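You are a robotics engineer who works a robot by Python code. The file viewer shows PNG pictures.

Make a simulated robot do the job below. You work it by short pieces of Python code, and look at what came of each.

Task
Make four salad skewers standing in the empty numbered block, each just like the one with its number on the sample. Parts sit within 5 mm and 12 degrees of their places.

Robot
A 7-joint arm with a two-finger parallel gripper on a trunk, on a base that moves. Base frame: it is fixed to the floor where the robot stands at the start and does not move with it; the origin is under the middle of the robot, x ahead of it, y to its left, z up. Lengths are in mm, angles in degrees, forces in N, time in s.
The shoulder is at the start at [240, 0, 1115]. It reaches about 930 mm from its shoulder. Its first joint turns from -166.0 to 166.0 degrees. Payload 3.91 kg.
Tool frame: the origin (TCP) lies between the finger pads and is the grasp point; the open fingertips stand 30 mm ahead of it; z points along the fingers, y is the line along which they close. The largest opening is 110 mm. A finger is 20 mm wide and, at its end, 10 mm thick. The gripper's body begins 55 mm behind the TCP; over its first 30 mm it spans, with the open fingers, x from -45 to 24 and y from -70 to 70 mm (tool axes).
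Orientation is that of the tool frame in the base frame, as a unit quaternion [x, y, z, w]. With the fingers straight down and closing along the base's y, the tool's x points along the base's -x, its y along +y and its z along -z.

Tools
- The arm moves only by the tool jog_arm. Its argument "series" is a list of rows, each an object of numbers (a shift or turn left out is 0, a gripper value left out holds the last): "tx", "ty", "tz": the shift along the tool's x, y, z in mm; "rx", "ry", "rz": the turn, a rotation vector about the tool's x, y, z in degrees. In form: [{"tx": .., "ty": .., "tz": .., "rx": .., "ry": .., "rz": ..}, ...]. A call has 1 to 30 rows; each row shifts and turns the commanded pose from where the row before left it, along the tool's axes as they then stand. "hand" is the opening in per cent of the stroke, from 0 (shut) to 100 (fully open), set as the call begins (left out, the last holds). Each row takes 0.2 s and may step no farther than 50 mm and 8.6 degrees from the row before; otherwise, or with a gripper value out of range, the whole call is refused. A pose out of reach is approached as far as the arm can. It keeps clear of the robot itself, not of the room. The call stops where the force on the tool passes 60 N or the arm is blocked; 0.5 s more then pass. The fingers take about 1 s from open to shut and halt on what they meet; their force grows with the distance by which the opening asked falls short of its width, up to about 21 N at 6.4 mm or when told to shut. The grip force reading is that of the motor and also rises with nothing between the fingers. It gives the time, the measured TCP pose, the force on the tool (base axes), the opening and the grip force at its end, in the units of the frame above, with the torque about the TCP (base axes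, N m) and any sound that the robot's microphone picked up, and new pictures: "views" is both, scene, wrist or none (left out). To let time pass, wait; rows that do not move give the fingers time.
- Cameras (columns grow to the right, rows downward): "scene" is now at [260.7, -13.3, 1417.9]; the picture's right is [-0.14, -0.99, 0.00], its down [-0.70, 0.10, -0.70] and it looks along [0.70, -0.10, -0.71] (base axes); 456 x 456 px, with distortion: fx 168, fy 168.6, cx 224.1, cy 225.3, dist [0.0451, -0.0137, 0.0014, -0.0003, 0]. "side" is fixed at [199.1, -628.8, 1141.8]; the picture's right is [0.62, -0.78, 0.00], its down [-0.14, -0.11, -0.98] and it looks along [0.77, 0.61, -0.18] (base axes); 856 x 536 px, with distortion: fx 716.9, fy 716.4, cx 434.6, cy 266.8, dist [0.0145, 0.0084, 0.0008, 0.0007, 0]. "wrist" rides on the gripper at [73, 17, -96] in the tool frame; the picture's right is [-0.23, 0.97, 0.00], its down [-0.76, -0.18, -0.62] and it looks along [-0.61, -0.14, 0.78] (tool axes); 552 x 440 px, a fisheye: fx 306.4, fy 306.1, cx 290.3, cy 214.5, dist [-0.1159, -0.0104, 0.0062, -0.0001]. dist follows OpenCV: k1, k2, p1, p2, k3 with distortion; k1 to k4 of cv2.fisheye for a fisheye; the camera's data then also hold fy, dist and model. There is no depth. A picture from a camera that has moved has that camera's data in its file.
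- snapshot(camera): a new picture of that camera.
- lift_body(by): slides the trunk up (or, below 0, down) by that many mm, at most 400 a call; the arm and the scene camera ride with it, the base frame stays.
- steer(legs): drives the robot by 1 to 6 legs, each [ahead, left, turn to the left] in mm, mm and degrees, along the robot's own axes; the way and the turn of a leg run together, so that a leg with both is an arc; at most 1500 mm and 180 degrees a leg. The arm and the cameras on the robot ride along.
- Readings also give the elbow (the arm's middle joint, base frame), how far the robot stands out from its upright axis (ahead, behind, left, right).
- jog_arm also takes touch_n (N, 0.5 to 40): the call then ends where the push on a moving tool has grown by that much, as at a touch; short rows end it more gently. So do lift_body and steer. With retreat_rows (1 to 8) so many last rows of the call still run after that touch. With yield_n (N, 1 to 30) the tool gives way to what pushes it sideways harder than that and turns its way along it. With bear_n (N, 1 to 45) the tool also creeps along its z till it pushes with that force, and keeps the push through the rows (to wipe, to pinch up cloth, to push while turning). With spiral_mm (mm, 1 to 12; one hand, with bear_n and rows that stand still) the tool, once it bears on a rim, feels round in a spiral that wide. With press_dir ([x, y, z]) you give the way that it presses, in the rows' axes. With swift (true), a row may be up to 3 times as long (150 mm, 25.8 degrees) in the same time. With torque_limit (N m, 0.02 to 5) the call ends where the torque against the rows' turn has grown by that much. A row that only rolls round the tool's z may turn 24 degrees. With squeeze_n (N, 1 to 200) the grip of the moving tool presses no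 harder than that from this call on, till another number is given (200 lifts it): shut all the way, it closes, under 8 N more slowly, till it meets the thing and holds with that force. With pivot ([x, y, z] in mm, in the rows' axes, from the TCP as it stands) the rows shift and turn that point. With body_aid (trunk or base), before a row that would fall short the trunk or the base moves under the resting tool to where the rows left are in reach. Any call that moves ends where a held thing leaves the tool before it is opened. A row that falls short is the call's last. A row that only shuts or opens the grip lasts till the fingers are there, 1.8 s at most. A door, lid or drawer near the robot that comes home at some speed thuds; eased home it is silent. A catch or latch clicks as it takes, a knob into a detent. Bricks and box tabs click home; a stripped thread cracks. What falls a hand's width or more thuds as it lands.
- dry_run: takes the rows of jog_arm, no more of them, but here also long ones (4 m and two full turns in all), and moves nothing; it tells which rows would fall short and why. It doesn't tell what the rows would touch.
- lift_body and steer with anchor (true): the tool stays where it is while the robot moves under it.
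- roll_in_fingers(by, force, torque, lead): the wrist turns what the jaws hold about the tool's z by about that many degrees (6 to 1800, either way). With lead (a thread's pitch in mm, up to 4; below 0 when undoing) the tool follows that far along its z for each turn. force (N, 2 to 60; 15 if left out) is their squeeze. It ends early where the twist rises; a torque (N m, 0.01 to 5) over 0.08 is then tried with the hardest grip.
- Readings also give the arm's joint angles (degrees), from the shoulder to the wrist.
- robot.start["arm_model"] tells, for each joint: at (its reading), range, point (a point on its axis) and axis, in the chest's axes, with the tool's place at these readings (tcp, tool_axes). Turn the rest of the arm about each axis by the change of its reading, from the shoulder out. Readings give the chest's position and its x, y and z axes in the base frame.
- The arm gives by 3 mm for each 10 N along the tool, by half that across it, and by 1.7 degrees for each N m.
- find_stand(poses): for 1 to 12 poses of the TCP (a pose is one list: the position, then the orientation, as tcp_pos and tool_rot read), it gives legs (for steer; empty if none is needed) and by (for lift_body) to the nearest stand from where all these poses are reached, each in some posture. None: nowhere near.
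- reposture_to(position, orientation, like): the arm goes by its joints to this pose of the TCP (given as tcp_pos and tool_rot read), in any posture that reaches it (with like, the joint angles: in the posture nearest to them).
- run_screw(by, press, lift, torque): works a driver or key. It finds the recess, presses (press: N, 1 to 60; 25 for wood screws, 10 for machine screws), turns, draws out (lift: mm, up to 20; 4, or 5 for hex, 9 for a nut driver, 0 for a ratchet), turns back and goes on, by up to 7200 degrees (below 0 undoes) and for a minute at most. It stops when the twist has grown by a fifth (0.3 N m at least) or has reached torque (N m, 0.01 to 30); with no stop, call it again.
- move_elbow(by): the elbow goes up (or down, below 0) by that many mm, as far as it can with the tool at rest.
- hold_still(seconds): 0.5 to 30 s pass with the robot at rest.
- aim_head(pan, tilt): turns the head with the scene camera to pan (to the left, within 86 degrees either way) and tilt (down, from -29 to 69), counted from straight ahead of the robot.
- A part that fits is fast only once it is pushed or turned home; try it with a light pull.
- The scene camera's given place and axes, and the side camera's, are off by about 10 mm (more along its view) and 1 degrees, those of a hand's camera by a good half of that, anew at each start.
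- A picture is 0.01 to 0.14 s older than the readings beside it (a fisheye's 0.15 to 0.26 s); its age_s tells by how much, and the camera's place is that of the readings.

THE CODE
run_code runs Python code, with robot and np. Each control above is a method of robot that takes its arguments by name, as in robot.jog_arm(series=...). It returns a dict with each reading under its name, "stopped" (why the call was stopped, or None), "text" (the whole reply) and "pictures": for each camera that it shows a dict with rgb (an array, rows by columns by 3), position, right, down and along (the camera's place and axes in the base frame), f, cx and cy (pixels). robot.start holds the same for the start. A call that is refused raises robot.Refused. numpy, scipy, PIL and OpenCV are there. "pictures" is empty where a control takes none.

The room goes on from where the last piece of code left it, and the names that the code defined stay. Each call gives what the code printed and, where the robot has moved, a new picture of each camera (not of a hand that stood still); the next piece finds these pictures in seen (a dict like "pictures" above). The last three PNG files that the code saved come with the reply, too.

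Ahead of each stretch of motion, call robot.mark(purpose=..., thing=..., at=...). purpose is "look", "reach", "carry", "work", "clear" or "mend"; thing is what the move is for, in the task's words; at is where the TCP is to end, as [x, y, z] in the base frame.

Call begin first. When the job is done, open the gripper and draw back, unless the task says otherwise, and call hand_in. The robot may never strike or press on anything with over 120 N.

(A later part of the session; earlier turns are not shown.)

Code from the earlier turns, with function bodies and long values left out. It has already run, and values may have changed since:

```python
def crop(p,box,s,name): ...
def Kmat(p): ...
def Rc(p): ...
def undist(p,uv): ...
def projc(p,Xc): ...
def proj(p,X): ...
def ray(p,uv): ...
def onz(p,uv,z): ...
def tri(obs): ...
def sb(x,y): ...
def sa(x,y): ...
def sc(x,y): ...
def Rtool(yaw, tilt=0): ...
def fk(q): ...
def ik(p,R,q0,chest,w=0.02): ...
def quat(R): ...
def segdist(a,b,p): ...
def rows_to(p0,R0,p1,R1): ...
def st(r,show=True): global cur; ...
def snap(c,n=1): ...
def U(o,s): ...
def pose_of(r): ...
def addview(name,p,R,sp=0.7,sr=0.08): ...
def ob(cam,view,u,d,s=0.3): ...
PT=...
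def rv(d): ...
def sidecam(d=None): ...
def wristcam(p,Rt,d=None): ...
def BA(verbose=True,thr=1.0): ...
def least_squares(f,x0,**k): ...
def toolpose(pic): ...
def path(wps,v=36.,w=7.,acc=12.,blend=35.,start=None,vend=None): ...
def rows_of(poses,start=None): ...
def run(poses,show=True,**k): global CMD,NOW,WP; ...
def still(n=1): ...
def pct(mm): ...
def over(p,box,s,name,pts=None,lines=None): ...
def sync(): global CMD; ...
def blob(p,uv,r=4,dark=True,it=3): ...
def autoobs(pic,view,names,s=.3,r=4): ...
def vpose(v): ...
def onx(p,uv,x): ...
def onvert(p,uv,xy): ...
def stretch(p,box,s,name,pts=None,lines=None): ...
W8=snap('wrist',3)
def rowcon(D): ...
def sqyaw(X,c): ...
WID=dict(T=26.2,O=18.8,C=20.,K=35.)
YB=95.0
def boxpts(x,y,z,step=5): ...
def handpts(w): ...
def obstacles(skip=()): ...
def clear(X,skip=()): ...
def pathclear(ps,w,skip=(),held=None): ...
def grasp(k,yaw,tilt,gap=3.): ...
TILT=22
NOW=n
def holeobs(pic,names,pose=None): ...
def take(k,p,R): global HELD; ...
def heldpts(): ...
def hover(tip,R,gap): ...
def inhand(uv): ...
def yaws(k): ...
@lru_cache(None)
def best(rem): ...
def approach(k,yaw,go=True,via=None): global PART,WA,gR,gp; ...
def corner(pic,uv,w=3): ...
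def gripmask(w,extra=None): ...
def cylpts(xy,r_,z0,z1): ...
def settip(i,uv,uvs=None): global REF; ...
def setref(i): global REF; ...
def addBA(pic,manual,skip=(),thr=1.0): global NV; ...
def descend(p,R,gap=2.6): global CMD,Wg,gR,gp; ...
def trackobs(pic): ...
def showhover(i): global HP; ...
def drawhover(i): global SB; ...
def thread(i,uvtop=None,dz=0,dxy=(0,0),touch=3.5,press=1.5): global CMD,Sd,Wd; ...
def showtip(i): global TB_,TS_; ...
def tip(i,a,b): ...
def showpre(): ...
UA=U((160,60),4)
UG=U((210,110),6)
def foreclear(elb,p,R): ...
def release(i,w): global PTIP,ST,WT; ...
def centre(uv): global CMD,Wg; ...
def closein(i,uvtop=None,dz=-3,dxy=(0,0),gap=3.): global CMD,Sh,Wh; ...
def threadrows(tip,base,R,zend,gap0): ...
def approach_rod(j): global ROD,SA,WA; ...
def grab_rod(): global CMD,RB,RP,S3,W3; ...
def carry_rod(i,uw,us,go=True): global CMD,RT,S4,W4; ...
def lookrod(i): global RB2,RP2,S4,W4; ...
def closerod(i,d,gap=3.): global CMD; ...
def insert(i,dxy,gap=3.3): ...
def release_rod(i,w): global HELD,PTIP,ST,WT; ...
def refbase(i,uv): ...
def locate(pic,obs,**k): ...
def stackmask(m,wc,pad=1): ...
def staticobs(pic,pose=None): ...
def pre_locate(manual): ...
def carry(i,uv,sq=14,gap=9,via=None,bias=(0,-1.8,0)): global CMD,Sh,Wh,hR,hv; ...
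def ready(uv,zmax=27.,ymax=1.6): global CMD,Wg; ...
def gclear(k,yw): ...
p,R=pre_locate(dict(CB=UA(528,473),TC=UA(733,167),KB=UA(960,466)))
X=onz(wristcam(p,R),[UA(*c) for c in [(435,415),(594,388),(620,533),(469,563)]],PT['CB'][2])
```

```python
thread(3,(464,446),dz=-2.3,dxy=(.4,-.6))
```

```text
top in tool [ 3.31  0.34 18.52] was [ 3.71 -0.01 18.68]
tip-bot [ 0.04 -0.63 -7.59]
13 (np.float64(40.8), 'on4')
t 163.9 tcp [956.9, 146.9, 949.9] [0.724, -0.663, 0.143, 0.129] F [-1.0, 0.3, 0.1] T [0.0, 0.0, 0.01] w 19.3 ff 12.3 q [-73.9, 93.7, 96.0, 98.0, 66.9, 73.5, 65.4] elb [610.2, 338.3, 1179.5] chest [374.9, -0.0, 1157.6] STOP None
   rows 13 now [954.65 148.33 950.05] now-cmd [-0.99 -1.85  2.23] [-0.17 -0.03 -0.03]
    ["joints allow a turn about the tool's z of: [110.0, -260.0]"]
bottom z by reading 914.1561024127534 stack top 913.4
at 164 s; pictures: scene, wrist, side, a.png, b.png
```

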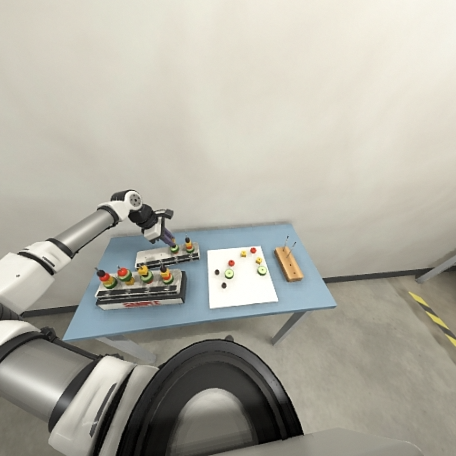

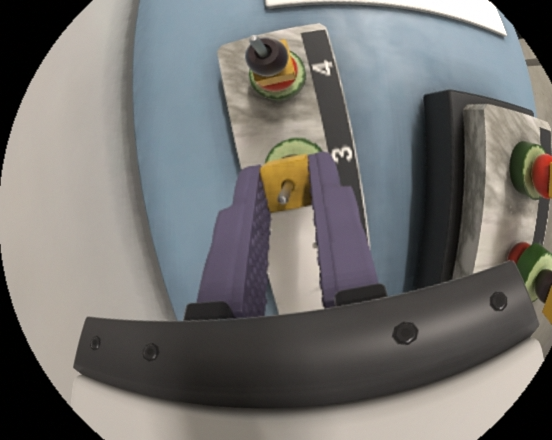

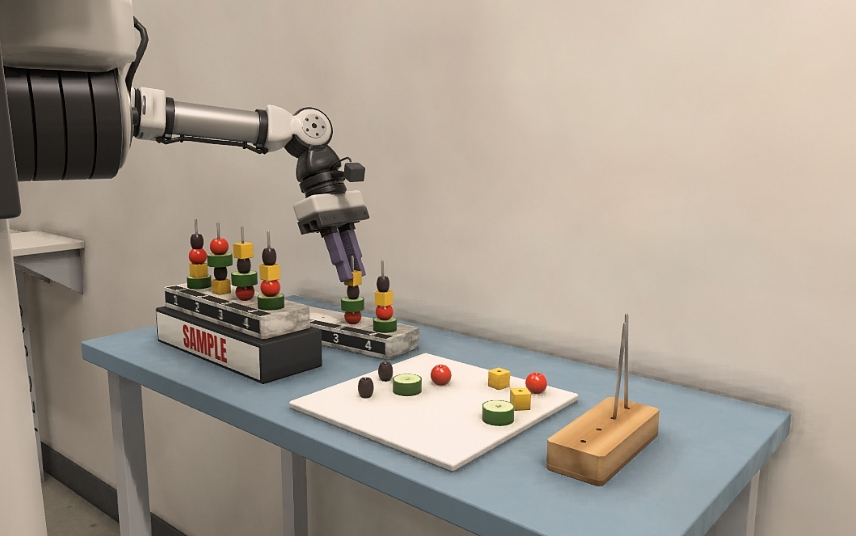

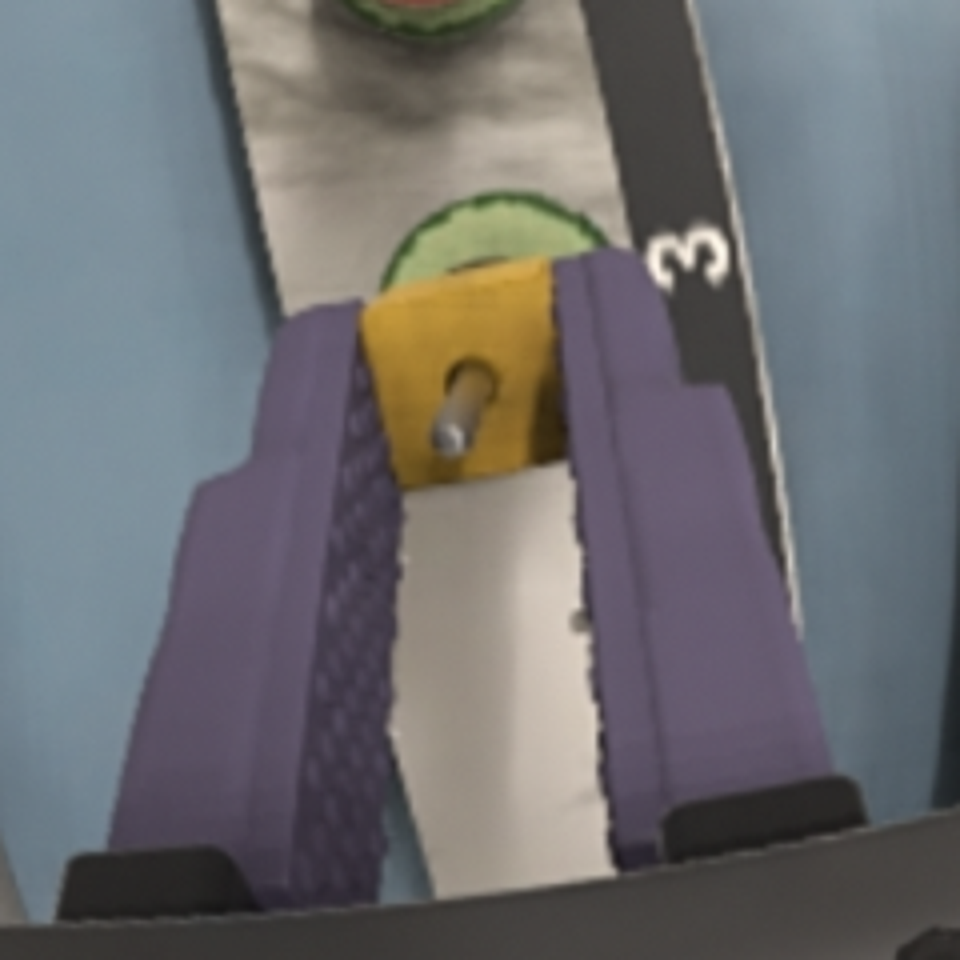

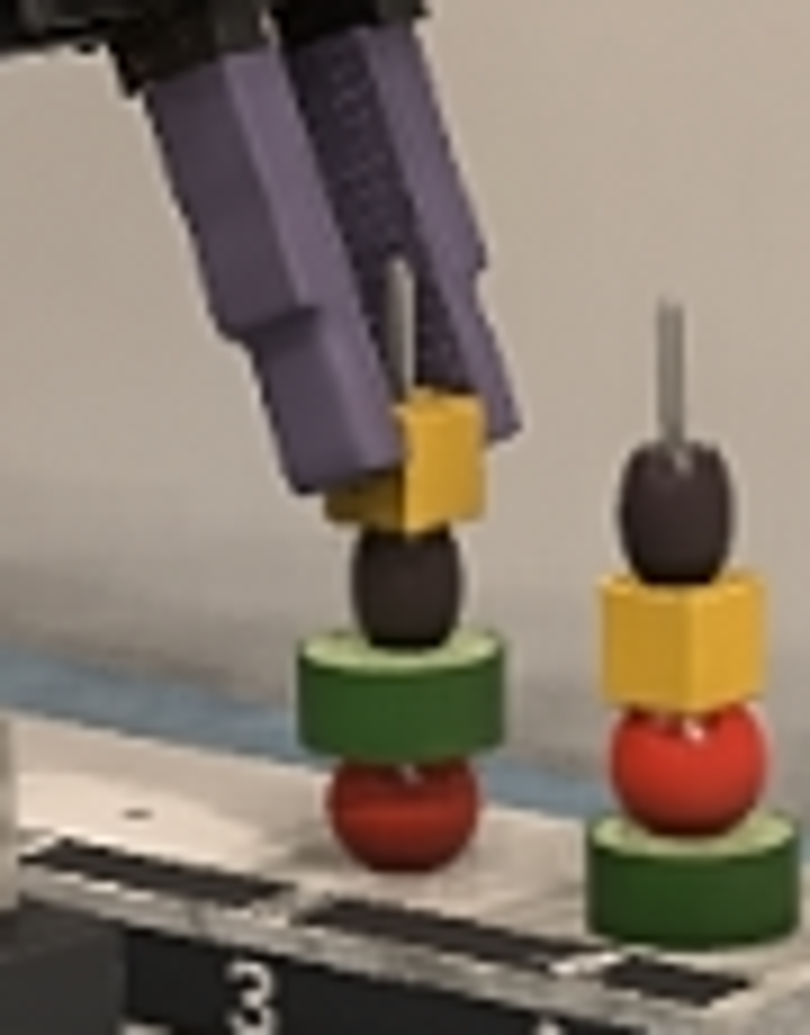

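```python
release(3,30)
approach_rod(3)
```

```text
t 165.6 tcp [957.5, 149.1, 1003.9] [0.725, -0.662, 0.139, 0.132] F [-0.1, -0.2, -1.1] T [-0.01, -0.01, 0.01] w 30.4 ff 0.1 q [-74.0, 97.5, 91.5, 97.5, 62.7, 77.8, 64.3] elb [606.7, 331.9, 1204.6] chest [374.8, -0.1, 1157.6] STOP None
   rows 6 now [ 956.16  149.79 1003.33] now-cmd [ 0.51 -0.39  1.77] [-0.01  0.47  0.1 ]
    ["joints allow a turn about the tool's z of: [110.0, -250.0]"]
locate [-0.25  0.12 -2.33 -0.03  0.01 -0.16] res px [[-0.1, -0.0], [0.0, -0.0], [0.0, 0.1]]
ref-cmd [ 0.26 -0.27 -0.56]
18 clear [(17, 'rod3'), (24, 'rod3'), (21, 'rod4'), (18, 'rod4'), (37, 'rod4'), (67, 'rod4'), (95, 'wall'), (99, 'wall'), (103, 'wall'), (109, 'wall'), (117, 'wall'), (98, 't4'), (71, 't4'), (48, 't4'), (34, 't3'), (32, 't3'), (21, 't3'), (17, 't3')] every row is in reach
t 169.6 tcp [873.3, -333.7, 1007.2] [-0.001, 1.0, -0.001, -0.004] F [-0.4, 0.0, 0.4] T [0.02, 0.01, 0.05] w 30.4 ff 0.1 q [-9.5, 103.4, 93.8, 98.5, 76.8, 84.4, 92.1] elb [825.3, 23.5, 1239.4] chest [374.9, -0.1, 1157.9] STOP None
   rows 18 now [ 873.86 -331.05 1006.82] now-cmd [ 2.25 -0.17  3.82] [-0.04  0.47  0.17]
    ["joints allow a turn about the tool's z of: [80.0, -270.0]"]
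at 170 s; pictures: scene, wrist, side, b.png, c.png, a.png
```

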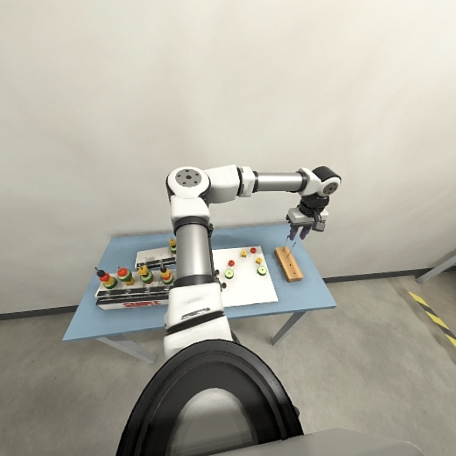

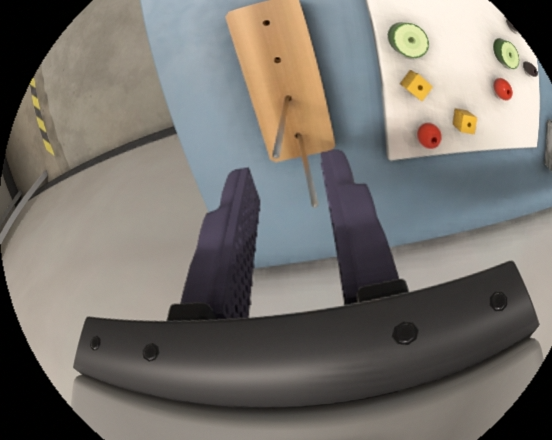

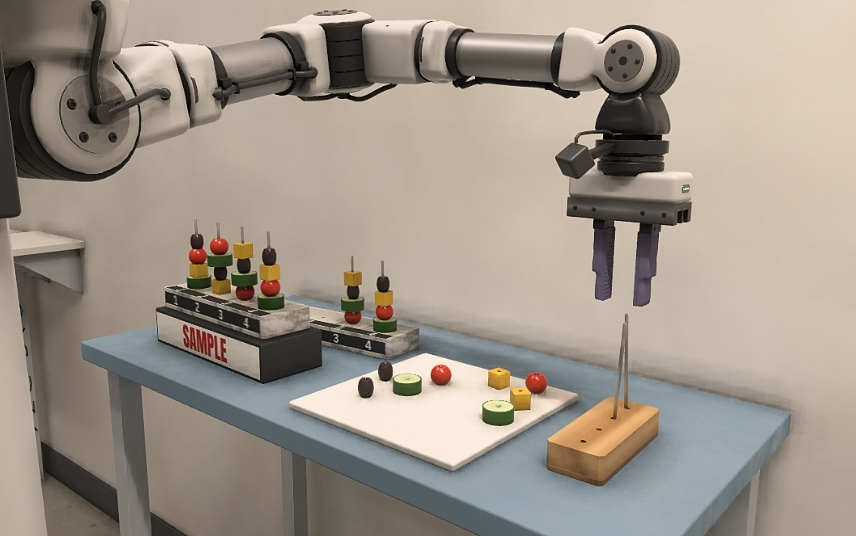

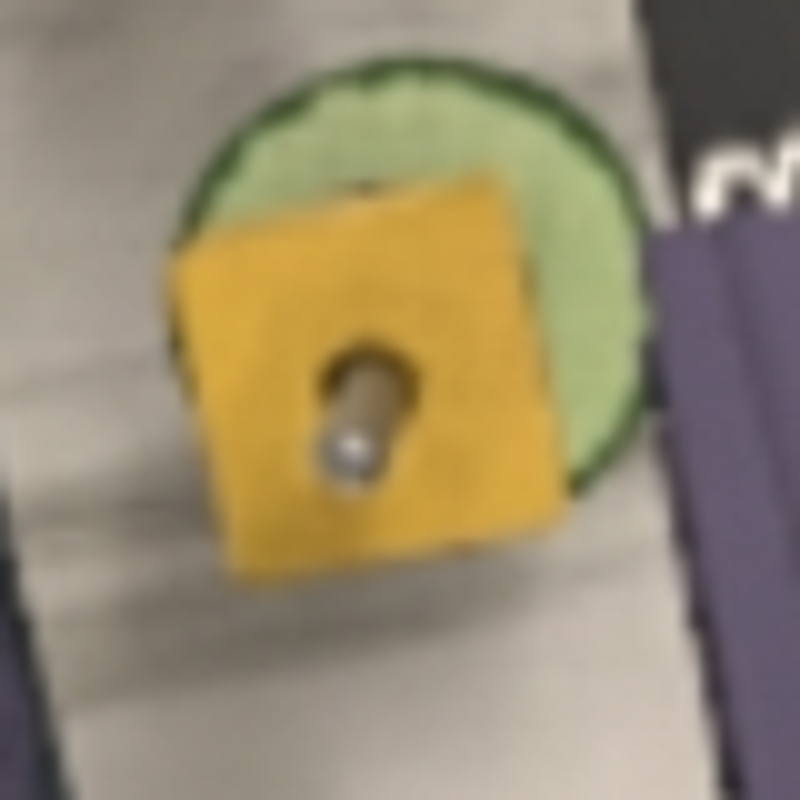

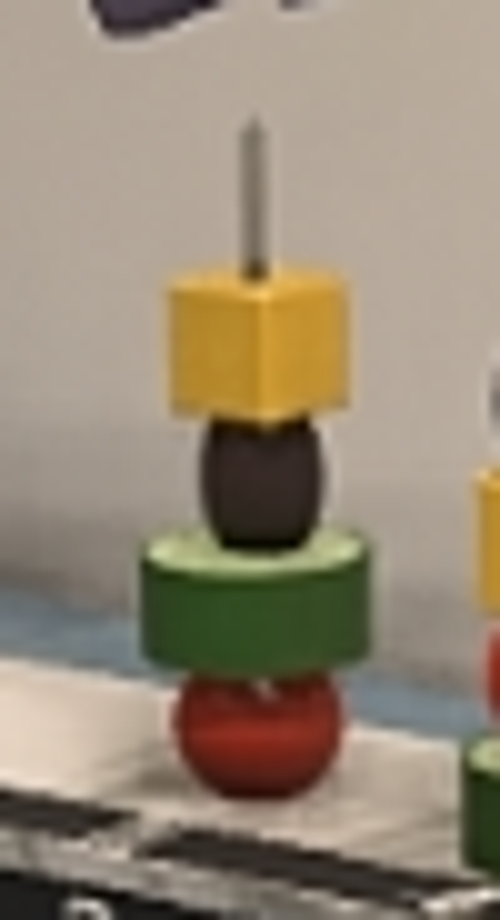

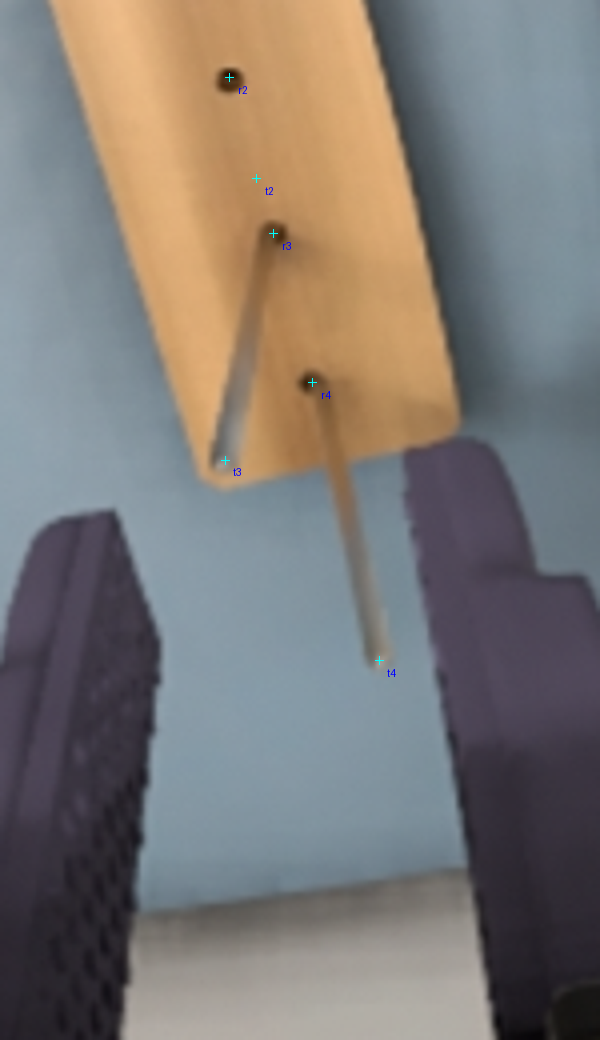

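```python
X=onz(wristcam(*REF['pose']),[U(TB_[:2],10)(*c) for c in [(170,260),(505,190),(570,525),(236,588)]],933); print('cube on 3',sqyaw(X,X.mean(0)))
grab_rod()
```

```text
cube on 3 (np.float64(4.6641997630815615), array([19.7 , 20.13, 19.89, 20.12]))
t 171.0 tcp [870.0, -333.5, 943.0] [0.003, 1.0, -0.001, 0.0] F [-0.6, 0.3, -0.1] T [-0.01, 0.05, 0.02] w 30.4 ff 0.0 q [-8.9, 99.0, 99.2, 100.0, 82.6, 79.4, 90.8] elb [832.5, 22.1, 1207.8] chest [374.9, -0.0, 1157.9] STOP None
   rows 5 now [ 871.15 -332.39  942.46] now-cmd [-0.46 -1.91 -1.55] [-0.15 -0.09 -0.35]
    ["joints allow a turn about the tool's z of: [80.0, -270.0]"]
t 173.5 tcp [868.5, -332.5, 1002.9] [0.003, 1.0, -0.001, 0.0] F [-0.2, 0.7, -0.5] T [0.0, -0.02, 0.0] w 3.1 ff 21.3 q [-9.7, 103.3, 94.0, 99.7, 77.5, 83.8, 91.6] elb [825.2, 25.1, 1237.0] chest [374.9, -0.1, 1157.8] STOP None
   rows 7 now [ 869.29 -332.26 1004.5 ] now-cmd [-2.33 -1.79  0.49] [-0.19 -0.11 -0.35]
    ["joints allow a turn about the tool's z of: [80.0, -270.0]"]
locate [-0.3   0.58 -1.68 -0.03  0.06 -0.02] res px [[0.1, 0.0], [0.2, 0.3], [-0.1, -0.0], [0.0, 0.1], [-0.1, -0.1], [-0.0, -0.0], [-0.1, 0.1], [0.3, -0.2], [0.8, 0.1]]
at 174 s; pictures: scene, wrist, side, a.png, b.png
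```

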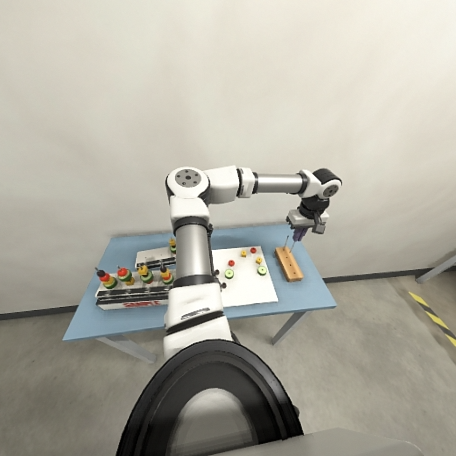

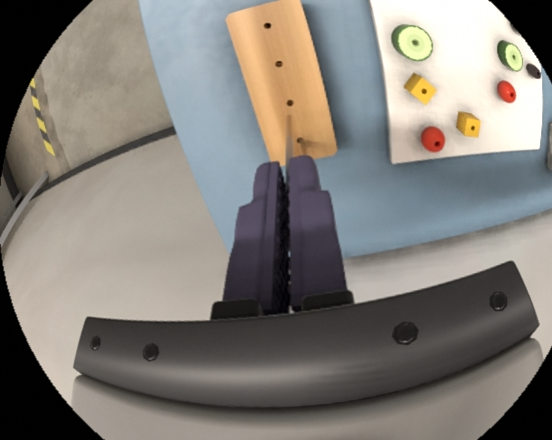

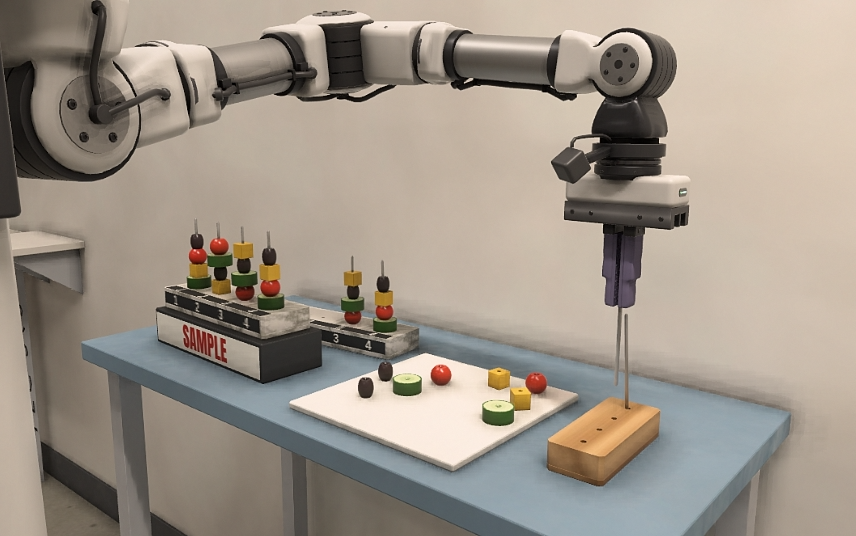

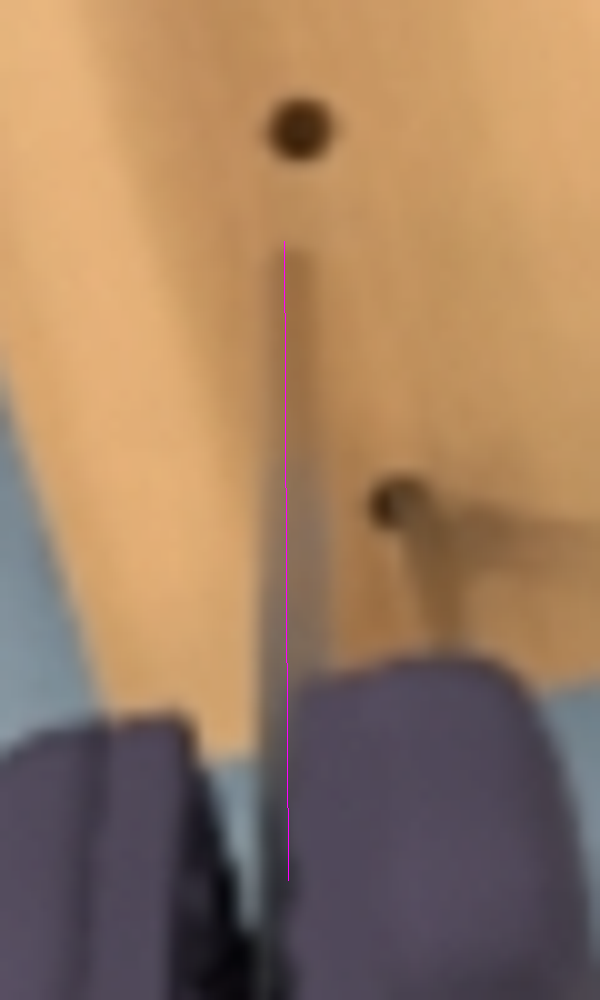

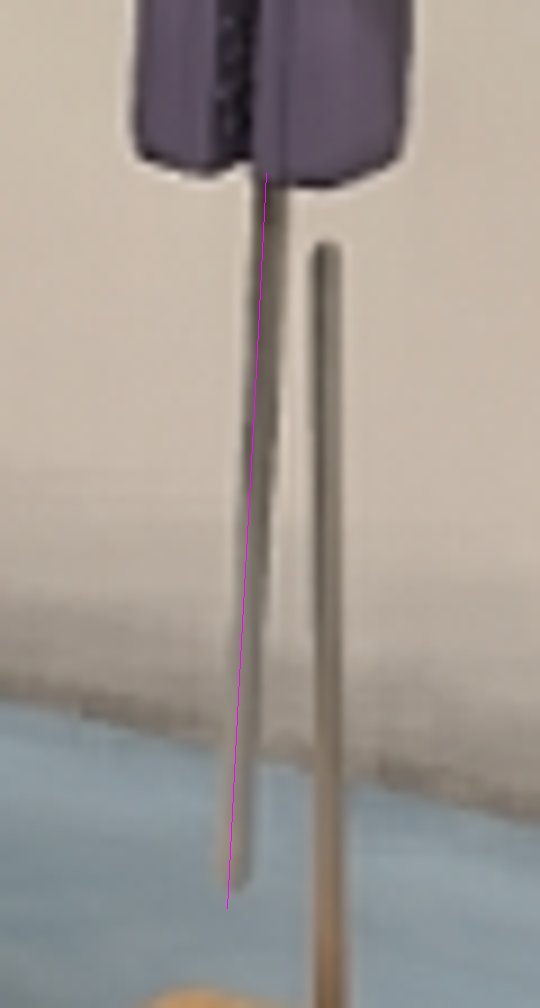

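```python
carry_rod(2,(290,250),(234,895))
```

```text
tip in tool [ -0.48  -0.04 116.59] [array([-0.4,  0.4]), array([-0.4,  0.1])]
19 clear [(27, 't4'), (29, 't4'), (34, 't4'), (49, 'CD'), (45, 'CD'), (45, 'CD'), (48, 'CC'), (43, 'TC'), (42, 'TC'), (46, 'TC'), (62, 'blk'), (46, 'blk'), (42, 'on4'), (40, 'on4'), (31, 'on3'), (29, 'on3'), (32, 'blk'), (20, 'blk'), (13, 'blk')] every row is in reach
t 177.8 tcp [951.9, 202.2, 983.4] [0.739, -0.674, -0.002, -0.003] F [0.0, 0.3, -0.5] T [0.03, 0.01, 0.03] w 3.1 ff 21.4 q [-72.4, 103.1, 96.8, 99.9, 78.4, 81.2, 59.0] elb [612.4, 325.8, 1235.0] chest [375.0, -0.7, 1160.0] STOP None
   rows 20 now [951.25 204.59 984.63] now-cmd [0.45 3.18 1.69] [ 0.39 -0.13  0.18]
    ["joints allow a turn about the tool's z of: [110.0, -240.0]"]
locate [-0.4   0.23  0.05  0.02  0.04 -0.  ] res px [[0.0, 0.0]]
hole px [287.58 102.6 ] hole-tip [ -0.23  -4.25 -16.75] rot [ 0.41 -0.09  0.18]
at 178 s; pictures: scene, wrist, side, a.png, b.png
```

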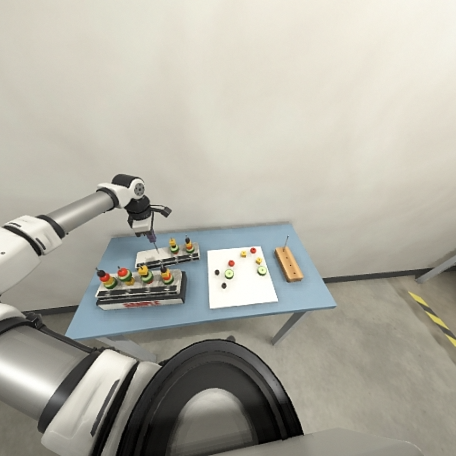

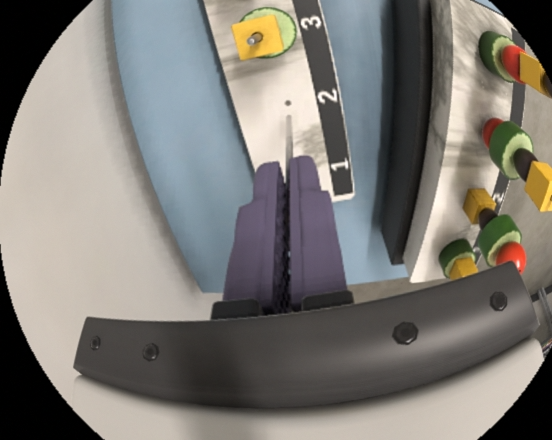

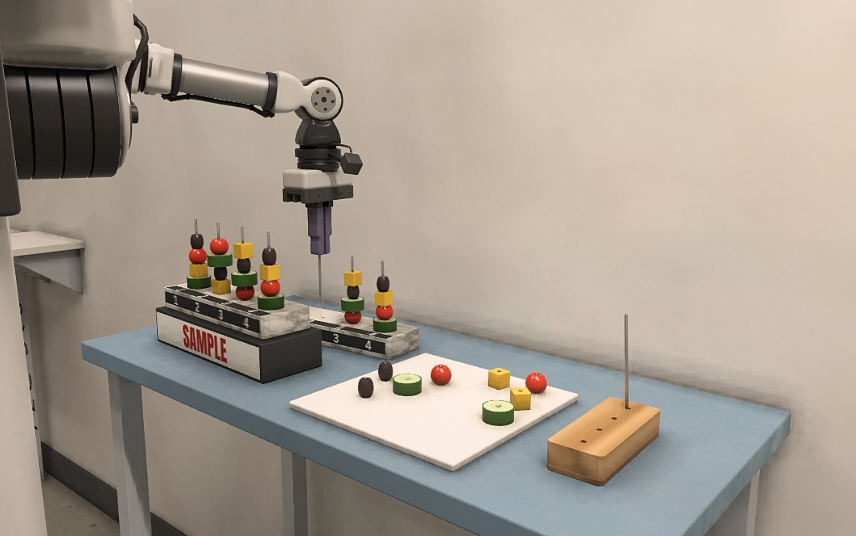

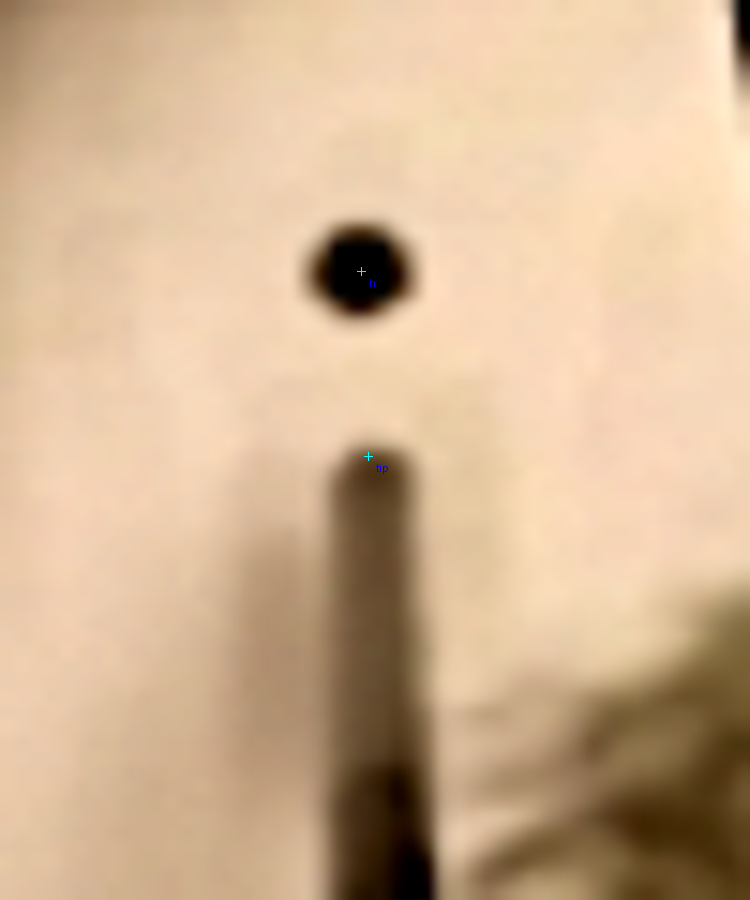

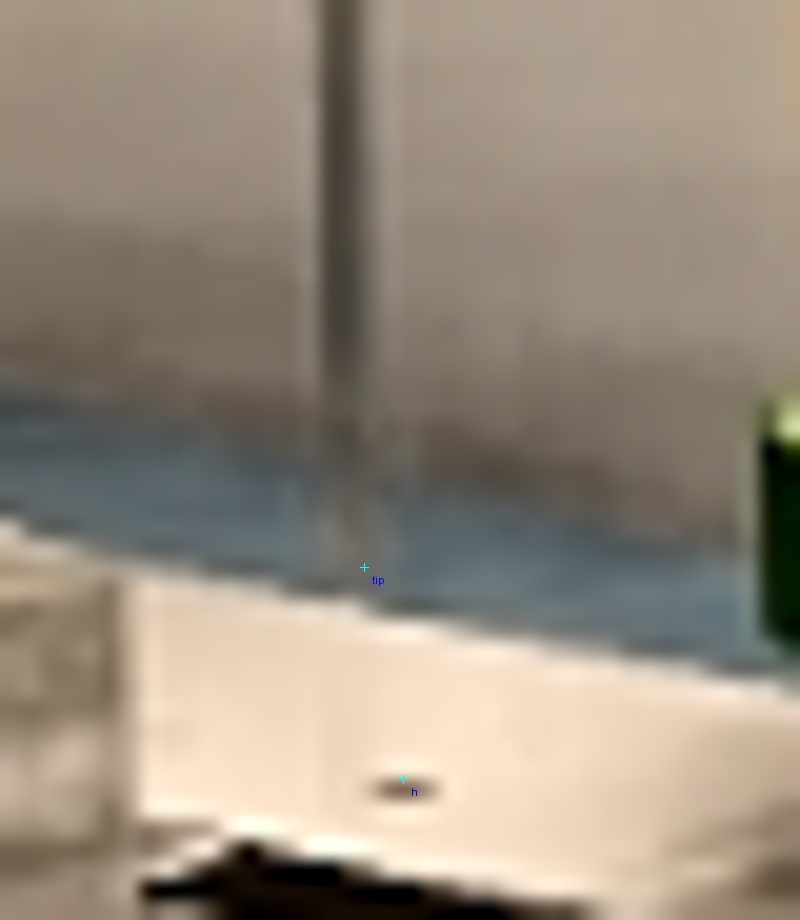

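```python
closerod(2,(-.1,-4.6,-16.7))
```

```text
t 179.1 tcp [950.4, 198.2, 971.9] [0.738, -0.675, 0.002, 0.0] F [0.6, 0.5, -0.6] T [-0.01, 0.01, -0.01] w 3.1 ff 20.9 q [-72.2, 102.1, 97.7, 100.5, 79.3, 80.2, 58.4] elb [613.9, 324.9, 1229.6] chest [375.0, -0.7, 1160.0] STOP None
   rows 6 now [949.82 200.08 970.62] now-cmd [-0.98 -1.32 -0.32] [-0.08 -0.11  0.03]
    ["joints allow a turn about the tool's z of: [110.0, -240.0]"]
locate [-0.16  0.11  0.03  0.01  0.01  0.  ] res px [[0.0, 0.0]]
hole px [286.99 115.54] hole-tip [ 0.94  1.35 -2.71] rot [-0.07 -0.1   0.03]
at 179 s; pictures: scene, wrist, side, a.png, b.png
```

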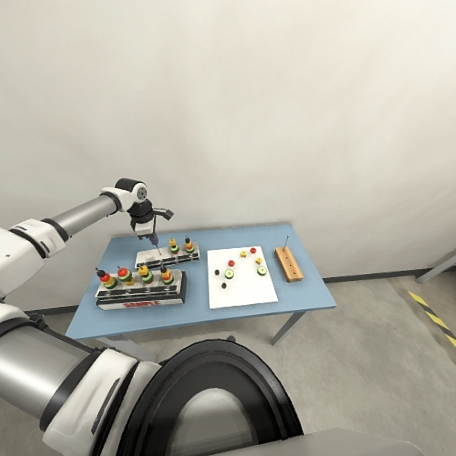

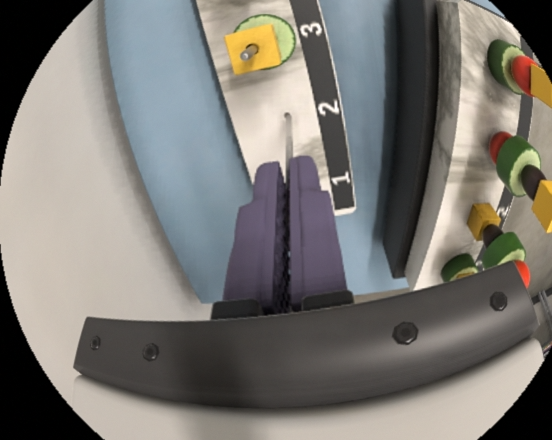

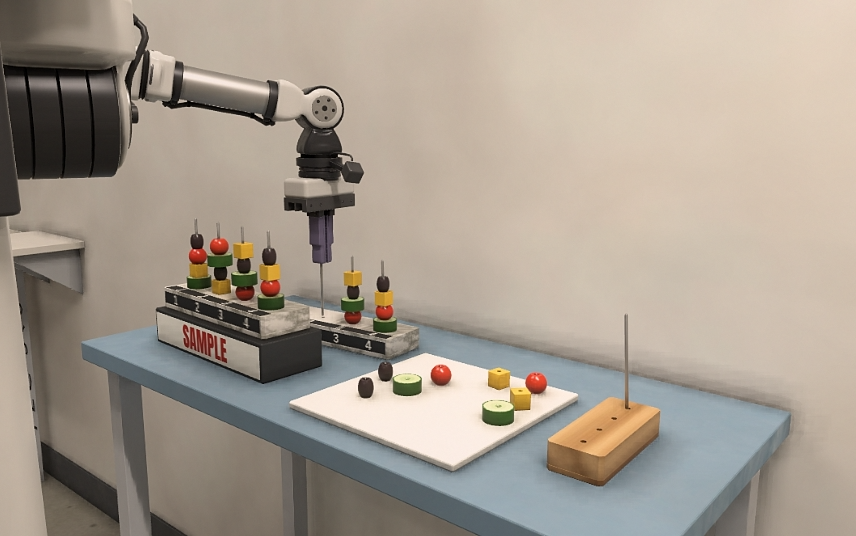

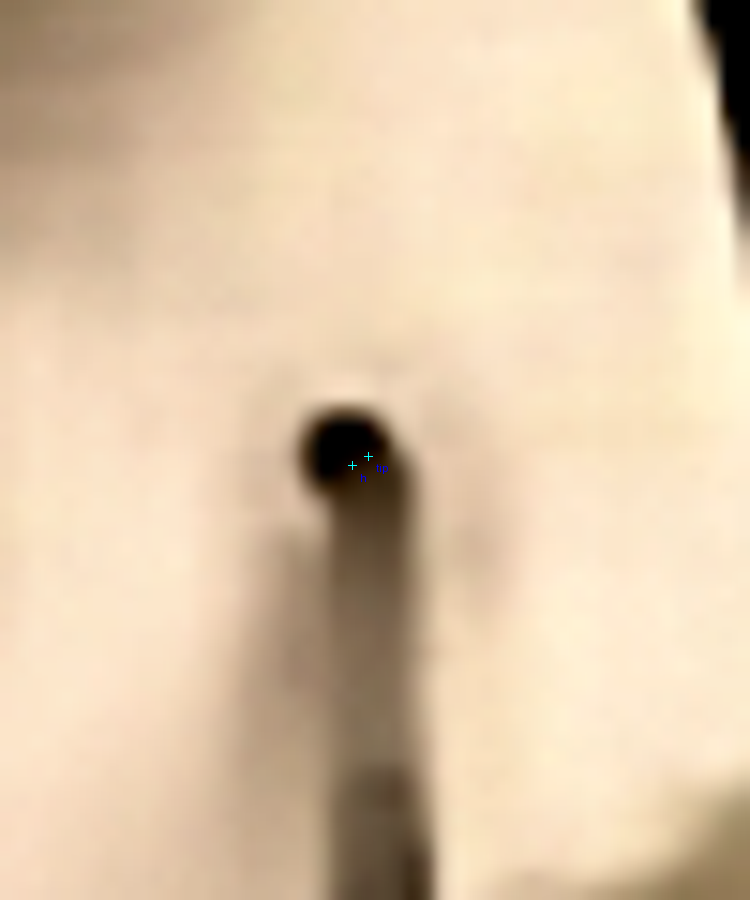

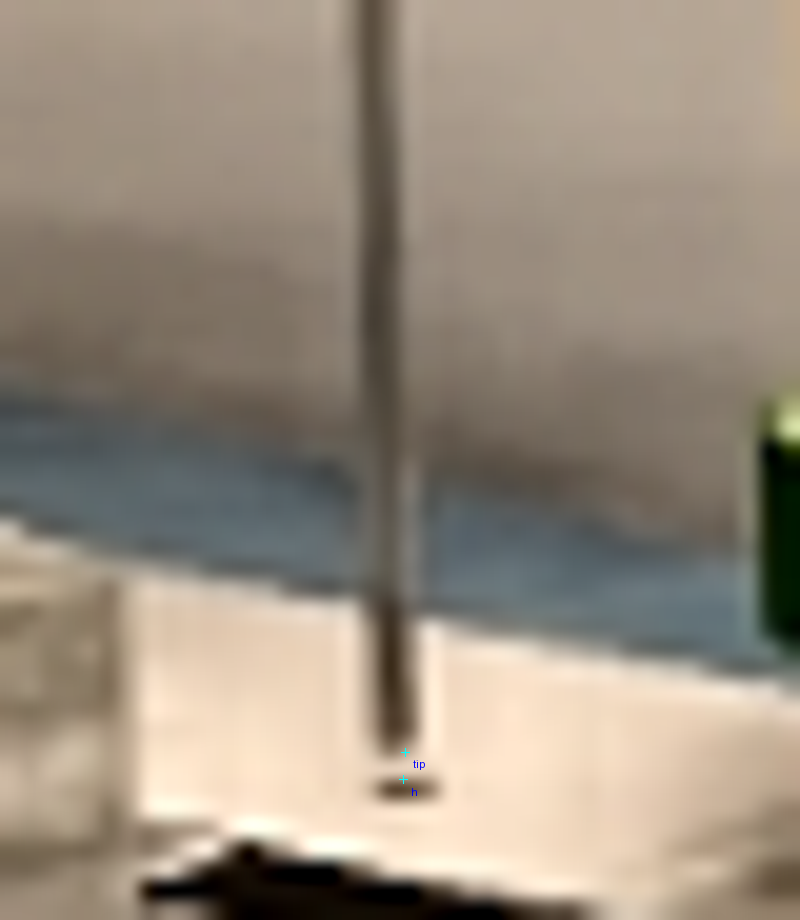

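```python
insert(2,(1.05,.3),gap=2.8)
```

```text
t 183.2 tcp [952.1, 197.9, 944.8] [0.738, -0.675, 0.002, -0.001] F [-0.1, -0.3, 2.8] T [0.03, 0.0, 0.0] w 3.1 ff 21.0 q [-71.5, 100.1, 100.1, 100.2, 81.6, 78.2, 58.0] elb [619.8, 328.3, 1217.0] chest [374.7, -0.8, 1160.0] STOP stopped in row 18: the force on the tool changed by as much as was asked; the commanded pose now lies on the row's line, as far along as the tool got
   rows 18 now [950.71 198.74 944.3 ] now-cmd [-1.13 -2.96  7.36] [-0.1  -0.18  0.04]
    ["joints allow a turn about the tool's z of: [110.0, -240.0]", "stopped in row 18: the force on the tool changed by as much as was asked; the commanded pose now lies on the row's line, as far along as the tool got"]
went down 26.317651699294743 depth 23.517651699294742
at 183 s; pictures: scene, wrist, side, a.png, b.png
```

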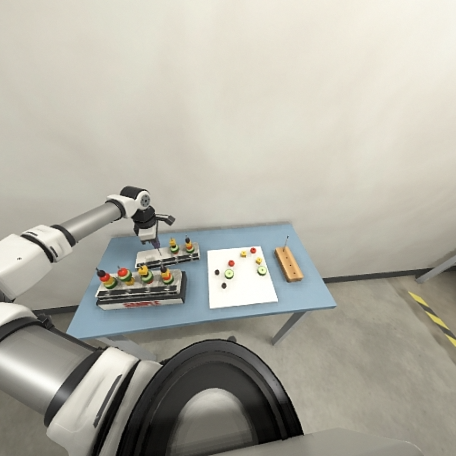

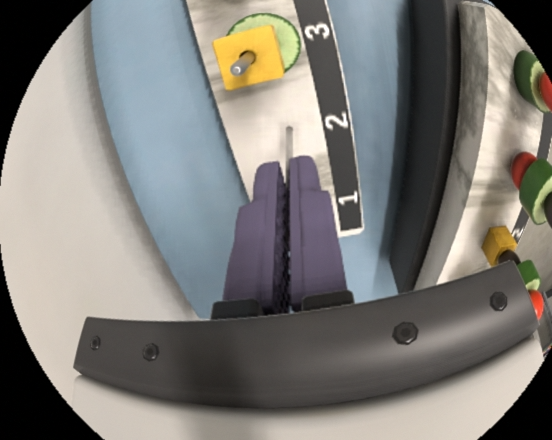

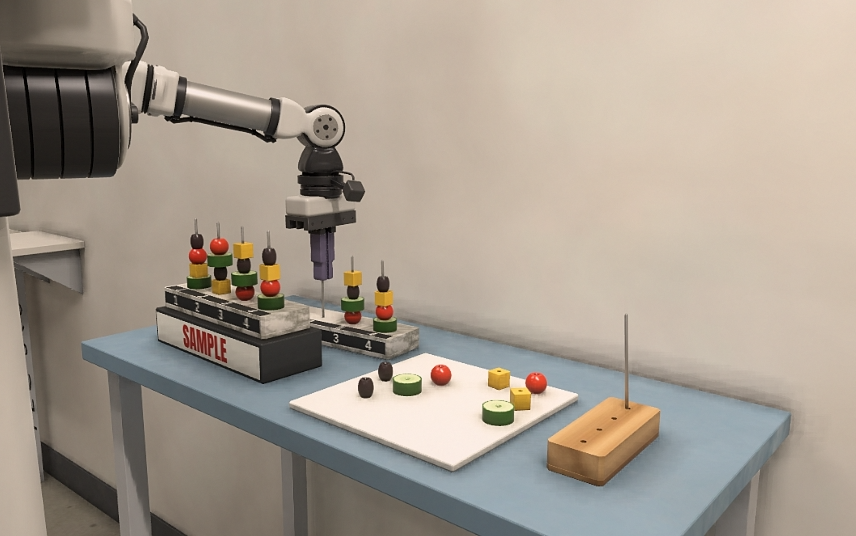

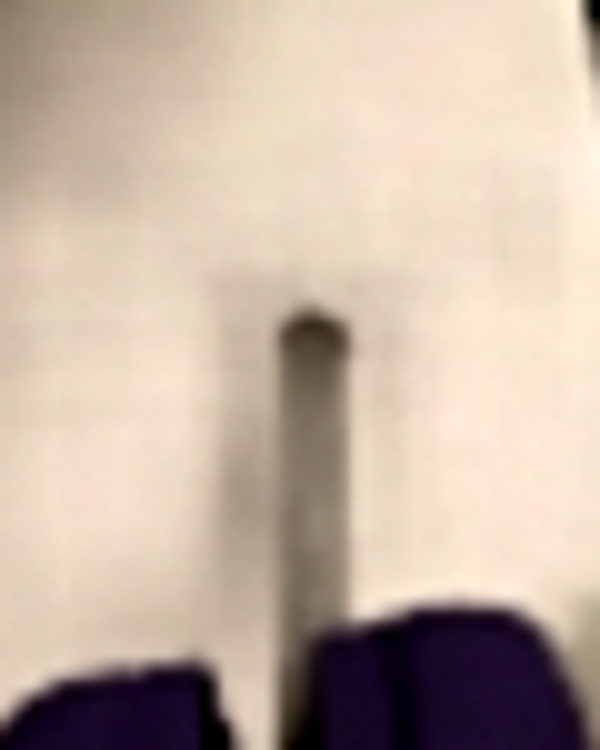

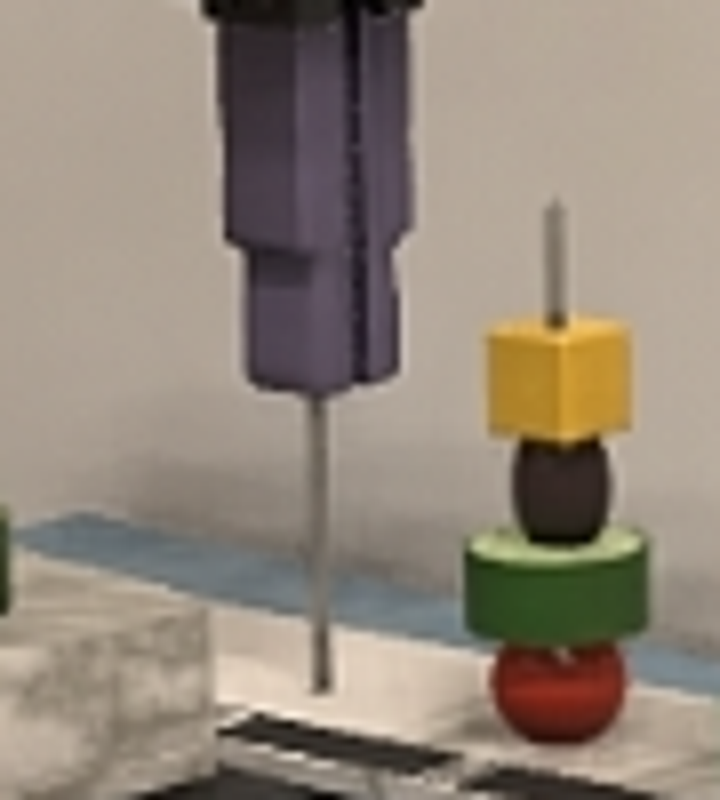

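```python
row=(PT['h1']-PT['h4']); row[2]=0; row/=np.linalg.norm(row); d=PT['e1']-PT['h4']
PT['e3']=PT['h1']+d-2*(d@row)*row
wc=wristcam(*vpose('v8')); u0=proj(wc,PT['e3'])[0]; c=corner(W8,u0,3); print(u0,c,onz(wc,c,PT['e3'][2])[0]-PT['e3'])
release_rod(2,30)
print(gclear('CC',80))
approach('CC',80); showpre(); print('forearm',foreclear(cur['elbow'],*NOW))
```

```text
[341.48 274.95] [342.4  274.94] [-1.14  0.16  0.  ]
8 [(10, 'rod2'), (10, 'rod2'), (10, 'rod2'), (10, 'rod2'), (10, 'rod2'), (12, 'rod2'), (16, 'rod2'), (17, 'rod2')]
t 185.7 tcp [952.0, 211.0, 1001.3] [0.723, -0.663, 0.14, 0.133] F [0.0, 0.6, 0.3] T [0.02, 0.01, 0.05] w 30.1 ff 0.0 q [-77.2, 94.5, 89.8, 91.4, 64.3, 83.3, 72.0] elb [589.0, 341.6, 1186.2] chest [375.0, -0.7, 1160.0] STOP None
   rows 8 now [ 950.4   212.54 1001.84] now-cmd [ 0.6   0.65 -0.16] [-0.22  0.32  0.05]
    ["joints allow a turn about the tool's z of: [100.0, -260.0]"]
locate [ 0.33  1.44  0.41  0.16 -0.04 -0.02] res px [[-0.0, 0.0]]
ref-cmd [0.94 2.09 0.25]
(np.float64(20.3), 'TD')
13 clear [(18, 'rod2'), (24, 'rod2'), (20, 'rod3'), (17, 'rod3'), (17, 'rod4'), (21, 'rod4'), (51, 'rod4'), (63, 'rod4'), (71, 'TC'), (53, 'TC'), (37, 'CC'), (20, 'CC'), (13, 'CC')] every row is in reach
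t 188.8 tcp [921.6, -150.6, 897.3] [-0.632, 0.751, -0.121, -0.147] F [0.5, -0.3, -0.1] T [0.01, -0.01, 0.0] w 30.1 ff 0.1 q [-45.1, 89.9, 100.9, 109.8, 79.6, 62.3, 39.5] elb [752.8, 230.7, 1151.6] chest [375.0, -0.7, 1160.0] STOP None
   rows 13 now [ 921.15 -148.97  895.77] now-cmd [ 0.77 -3.45  1.05] [0.2  0.18 0.09]
    ["joints allow a turn about the tool's z of: [130.0, -240.0]"]
forearm 119.08505442926271
at 189 s; pictures: scene, wrist, side, b.png, c.png, a.png
```

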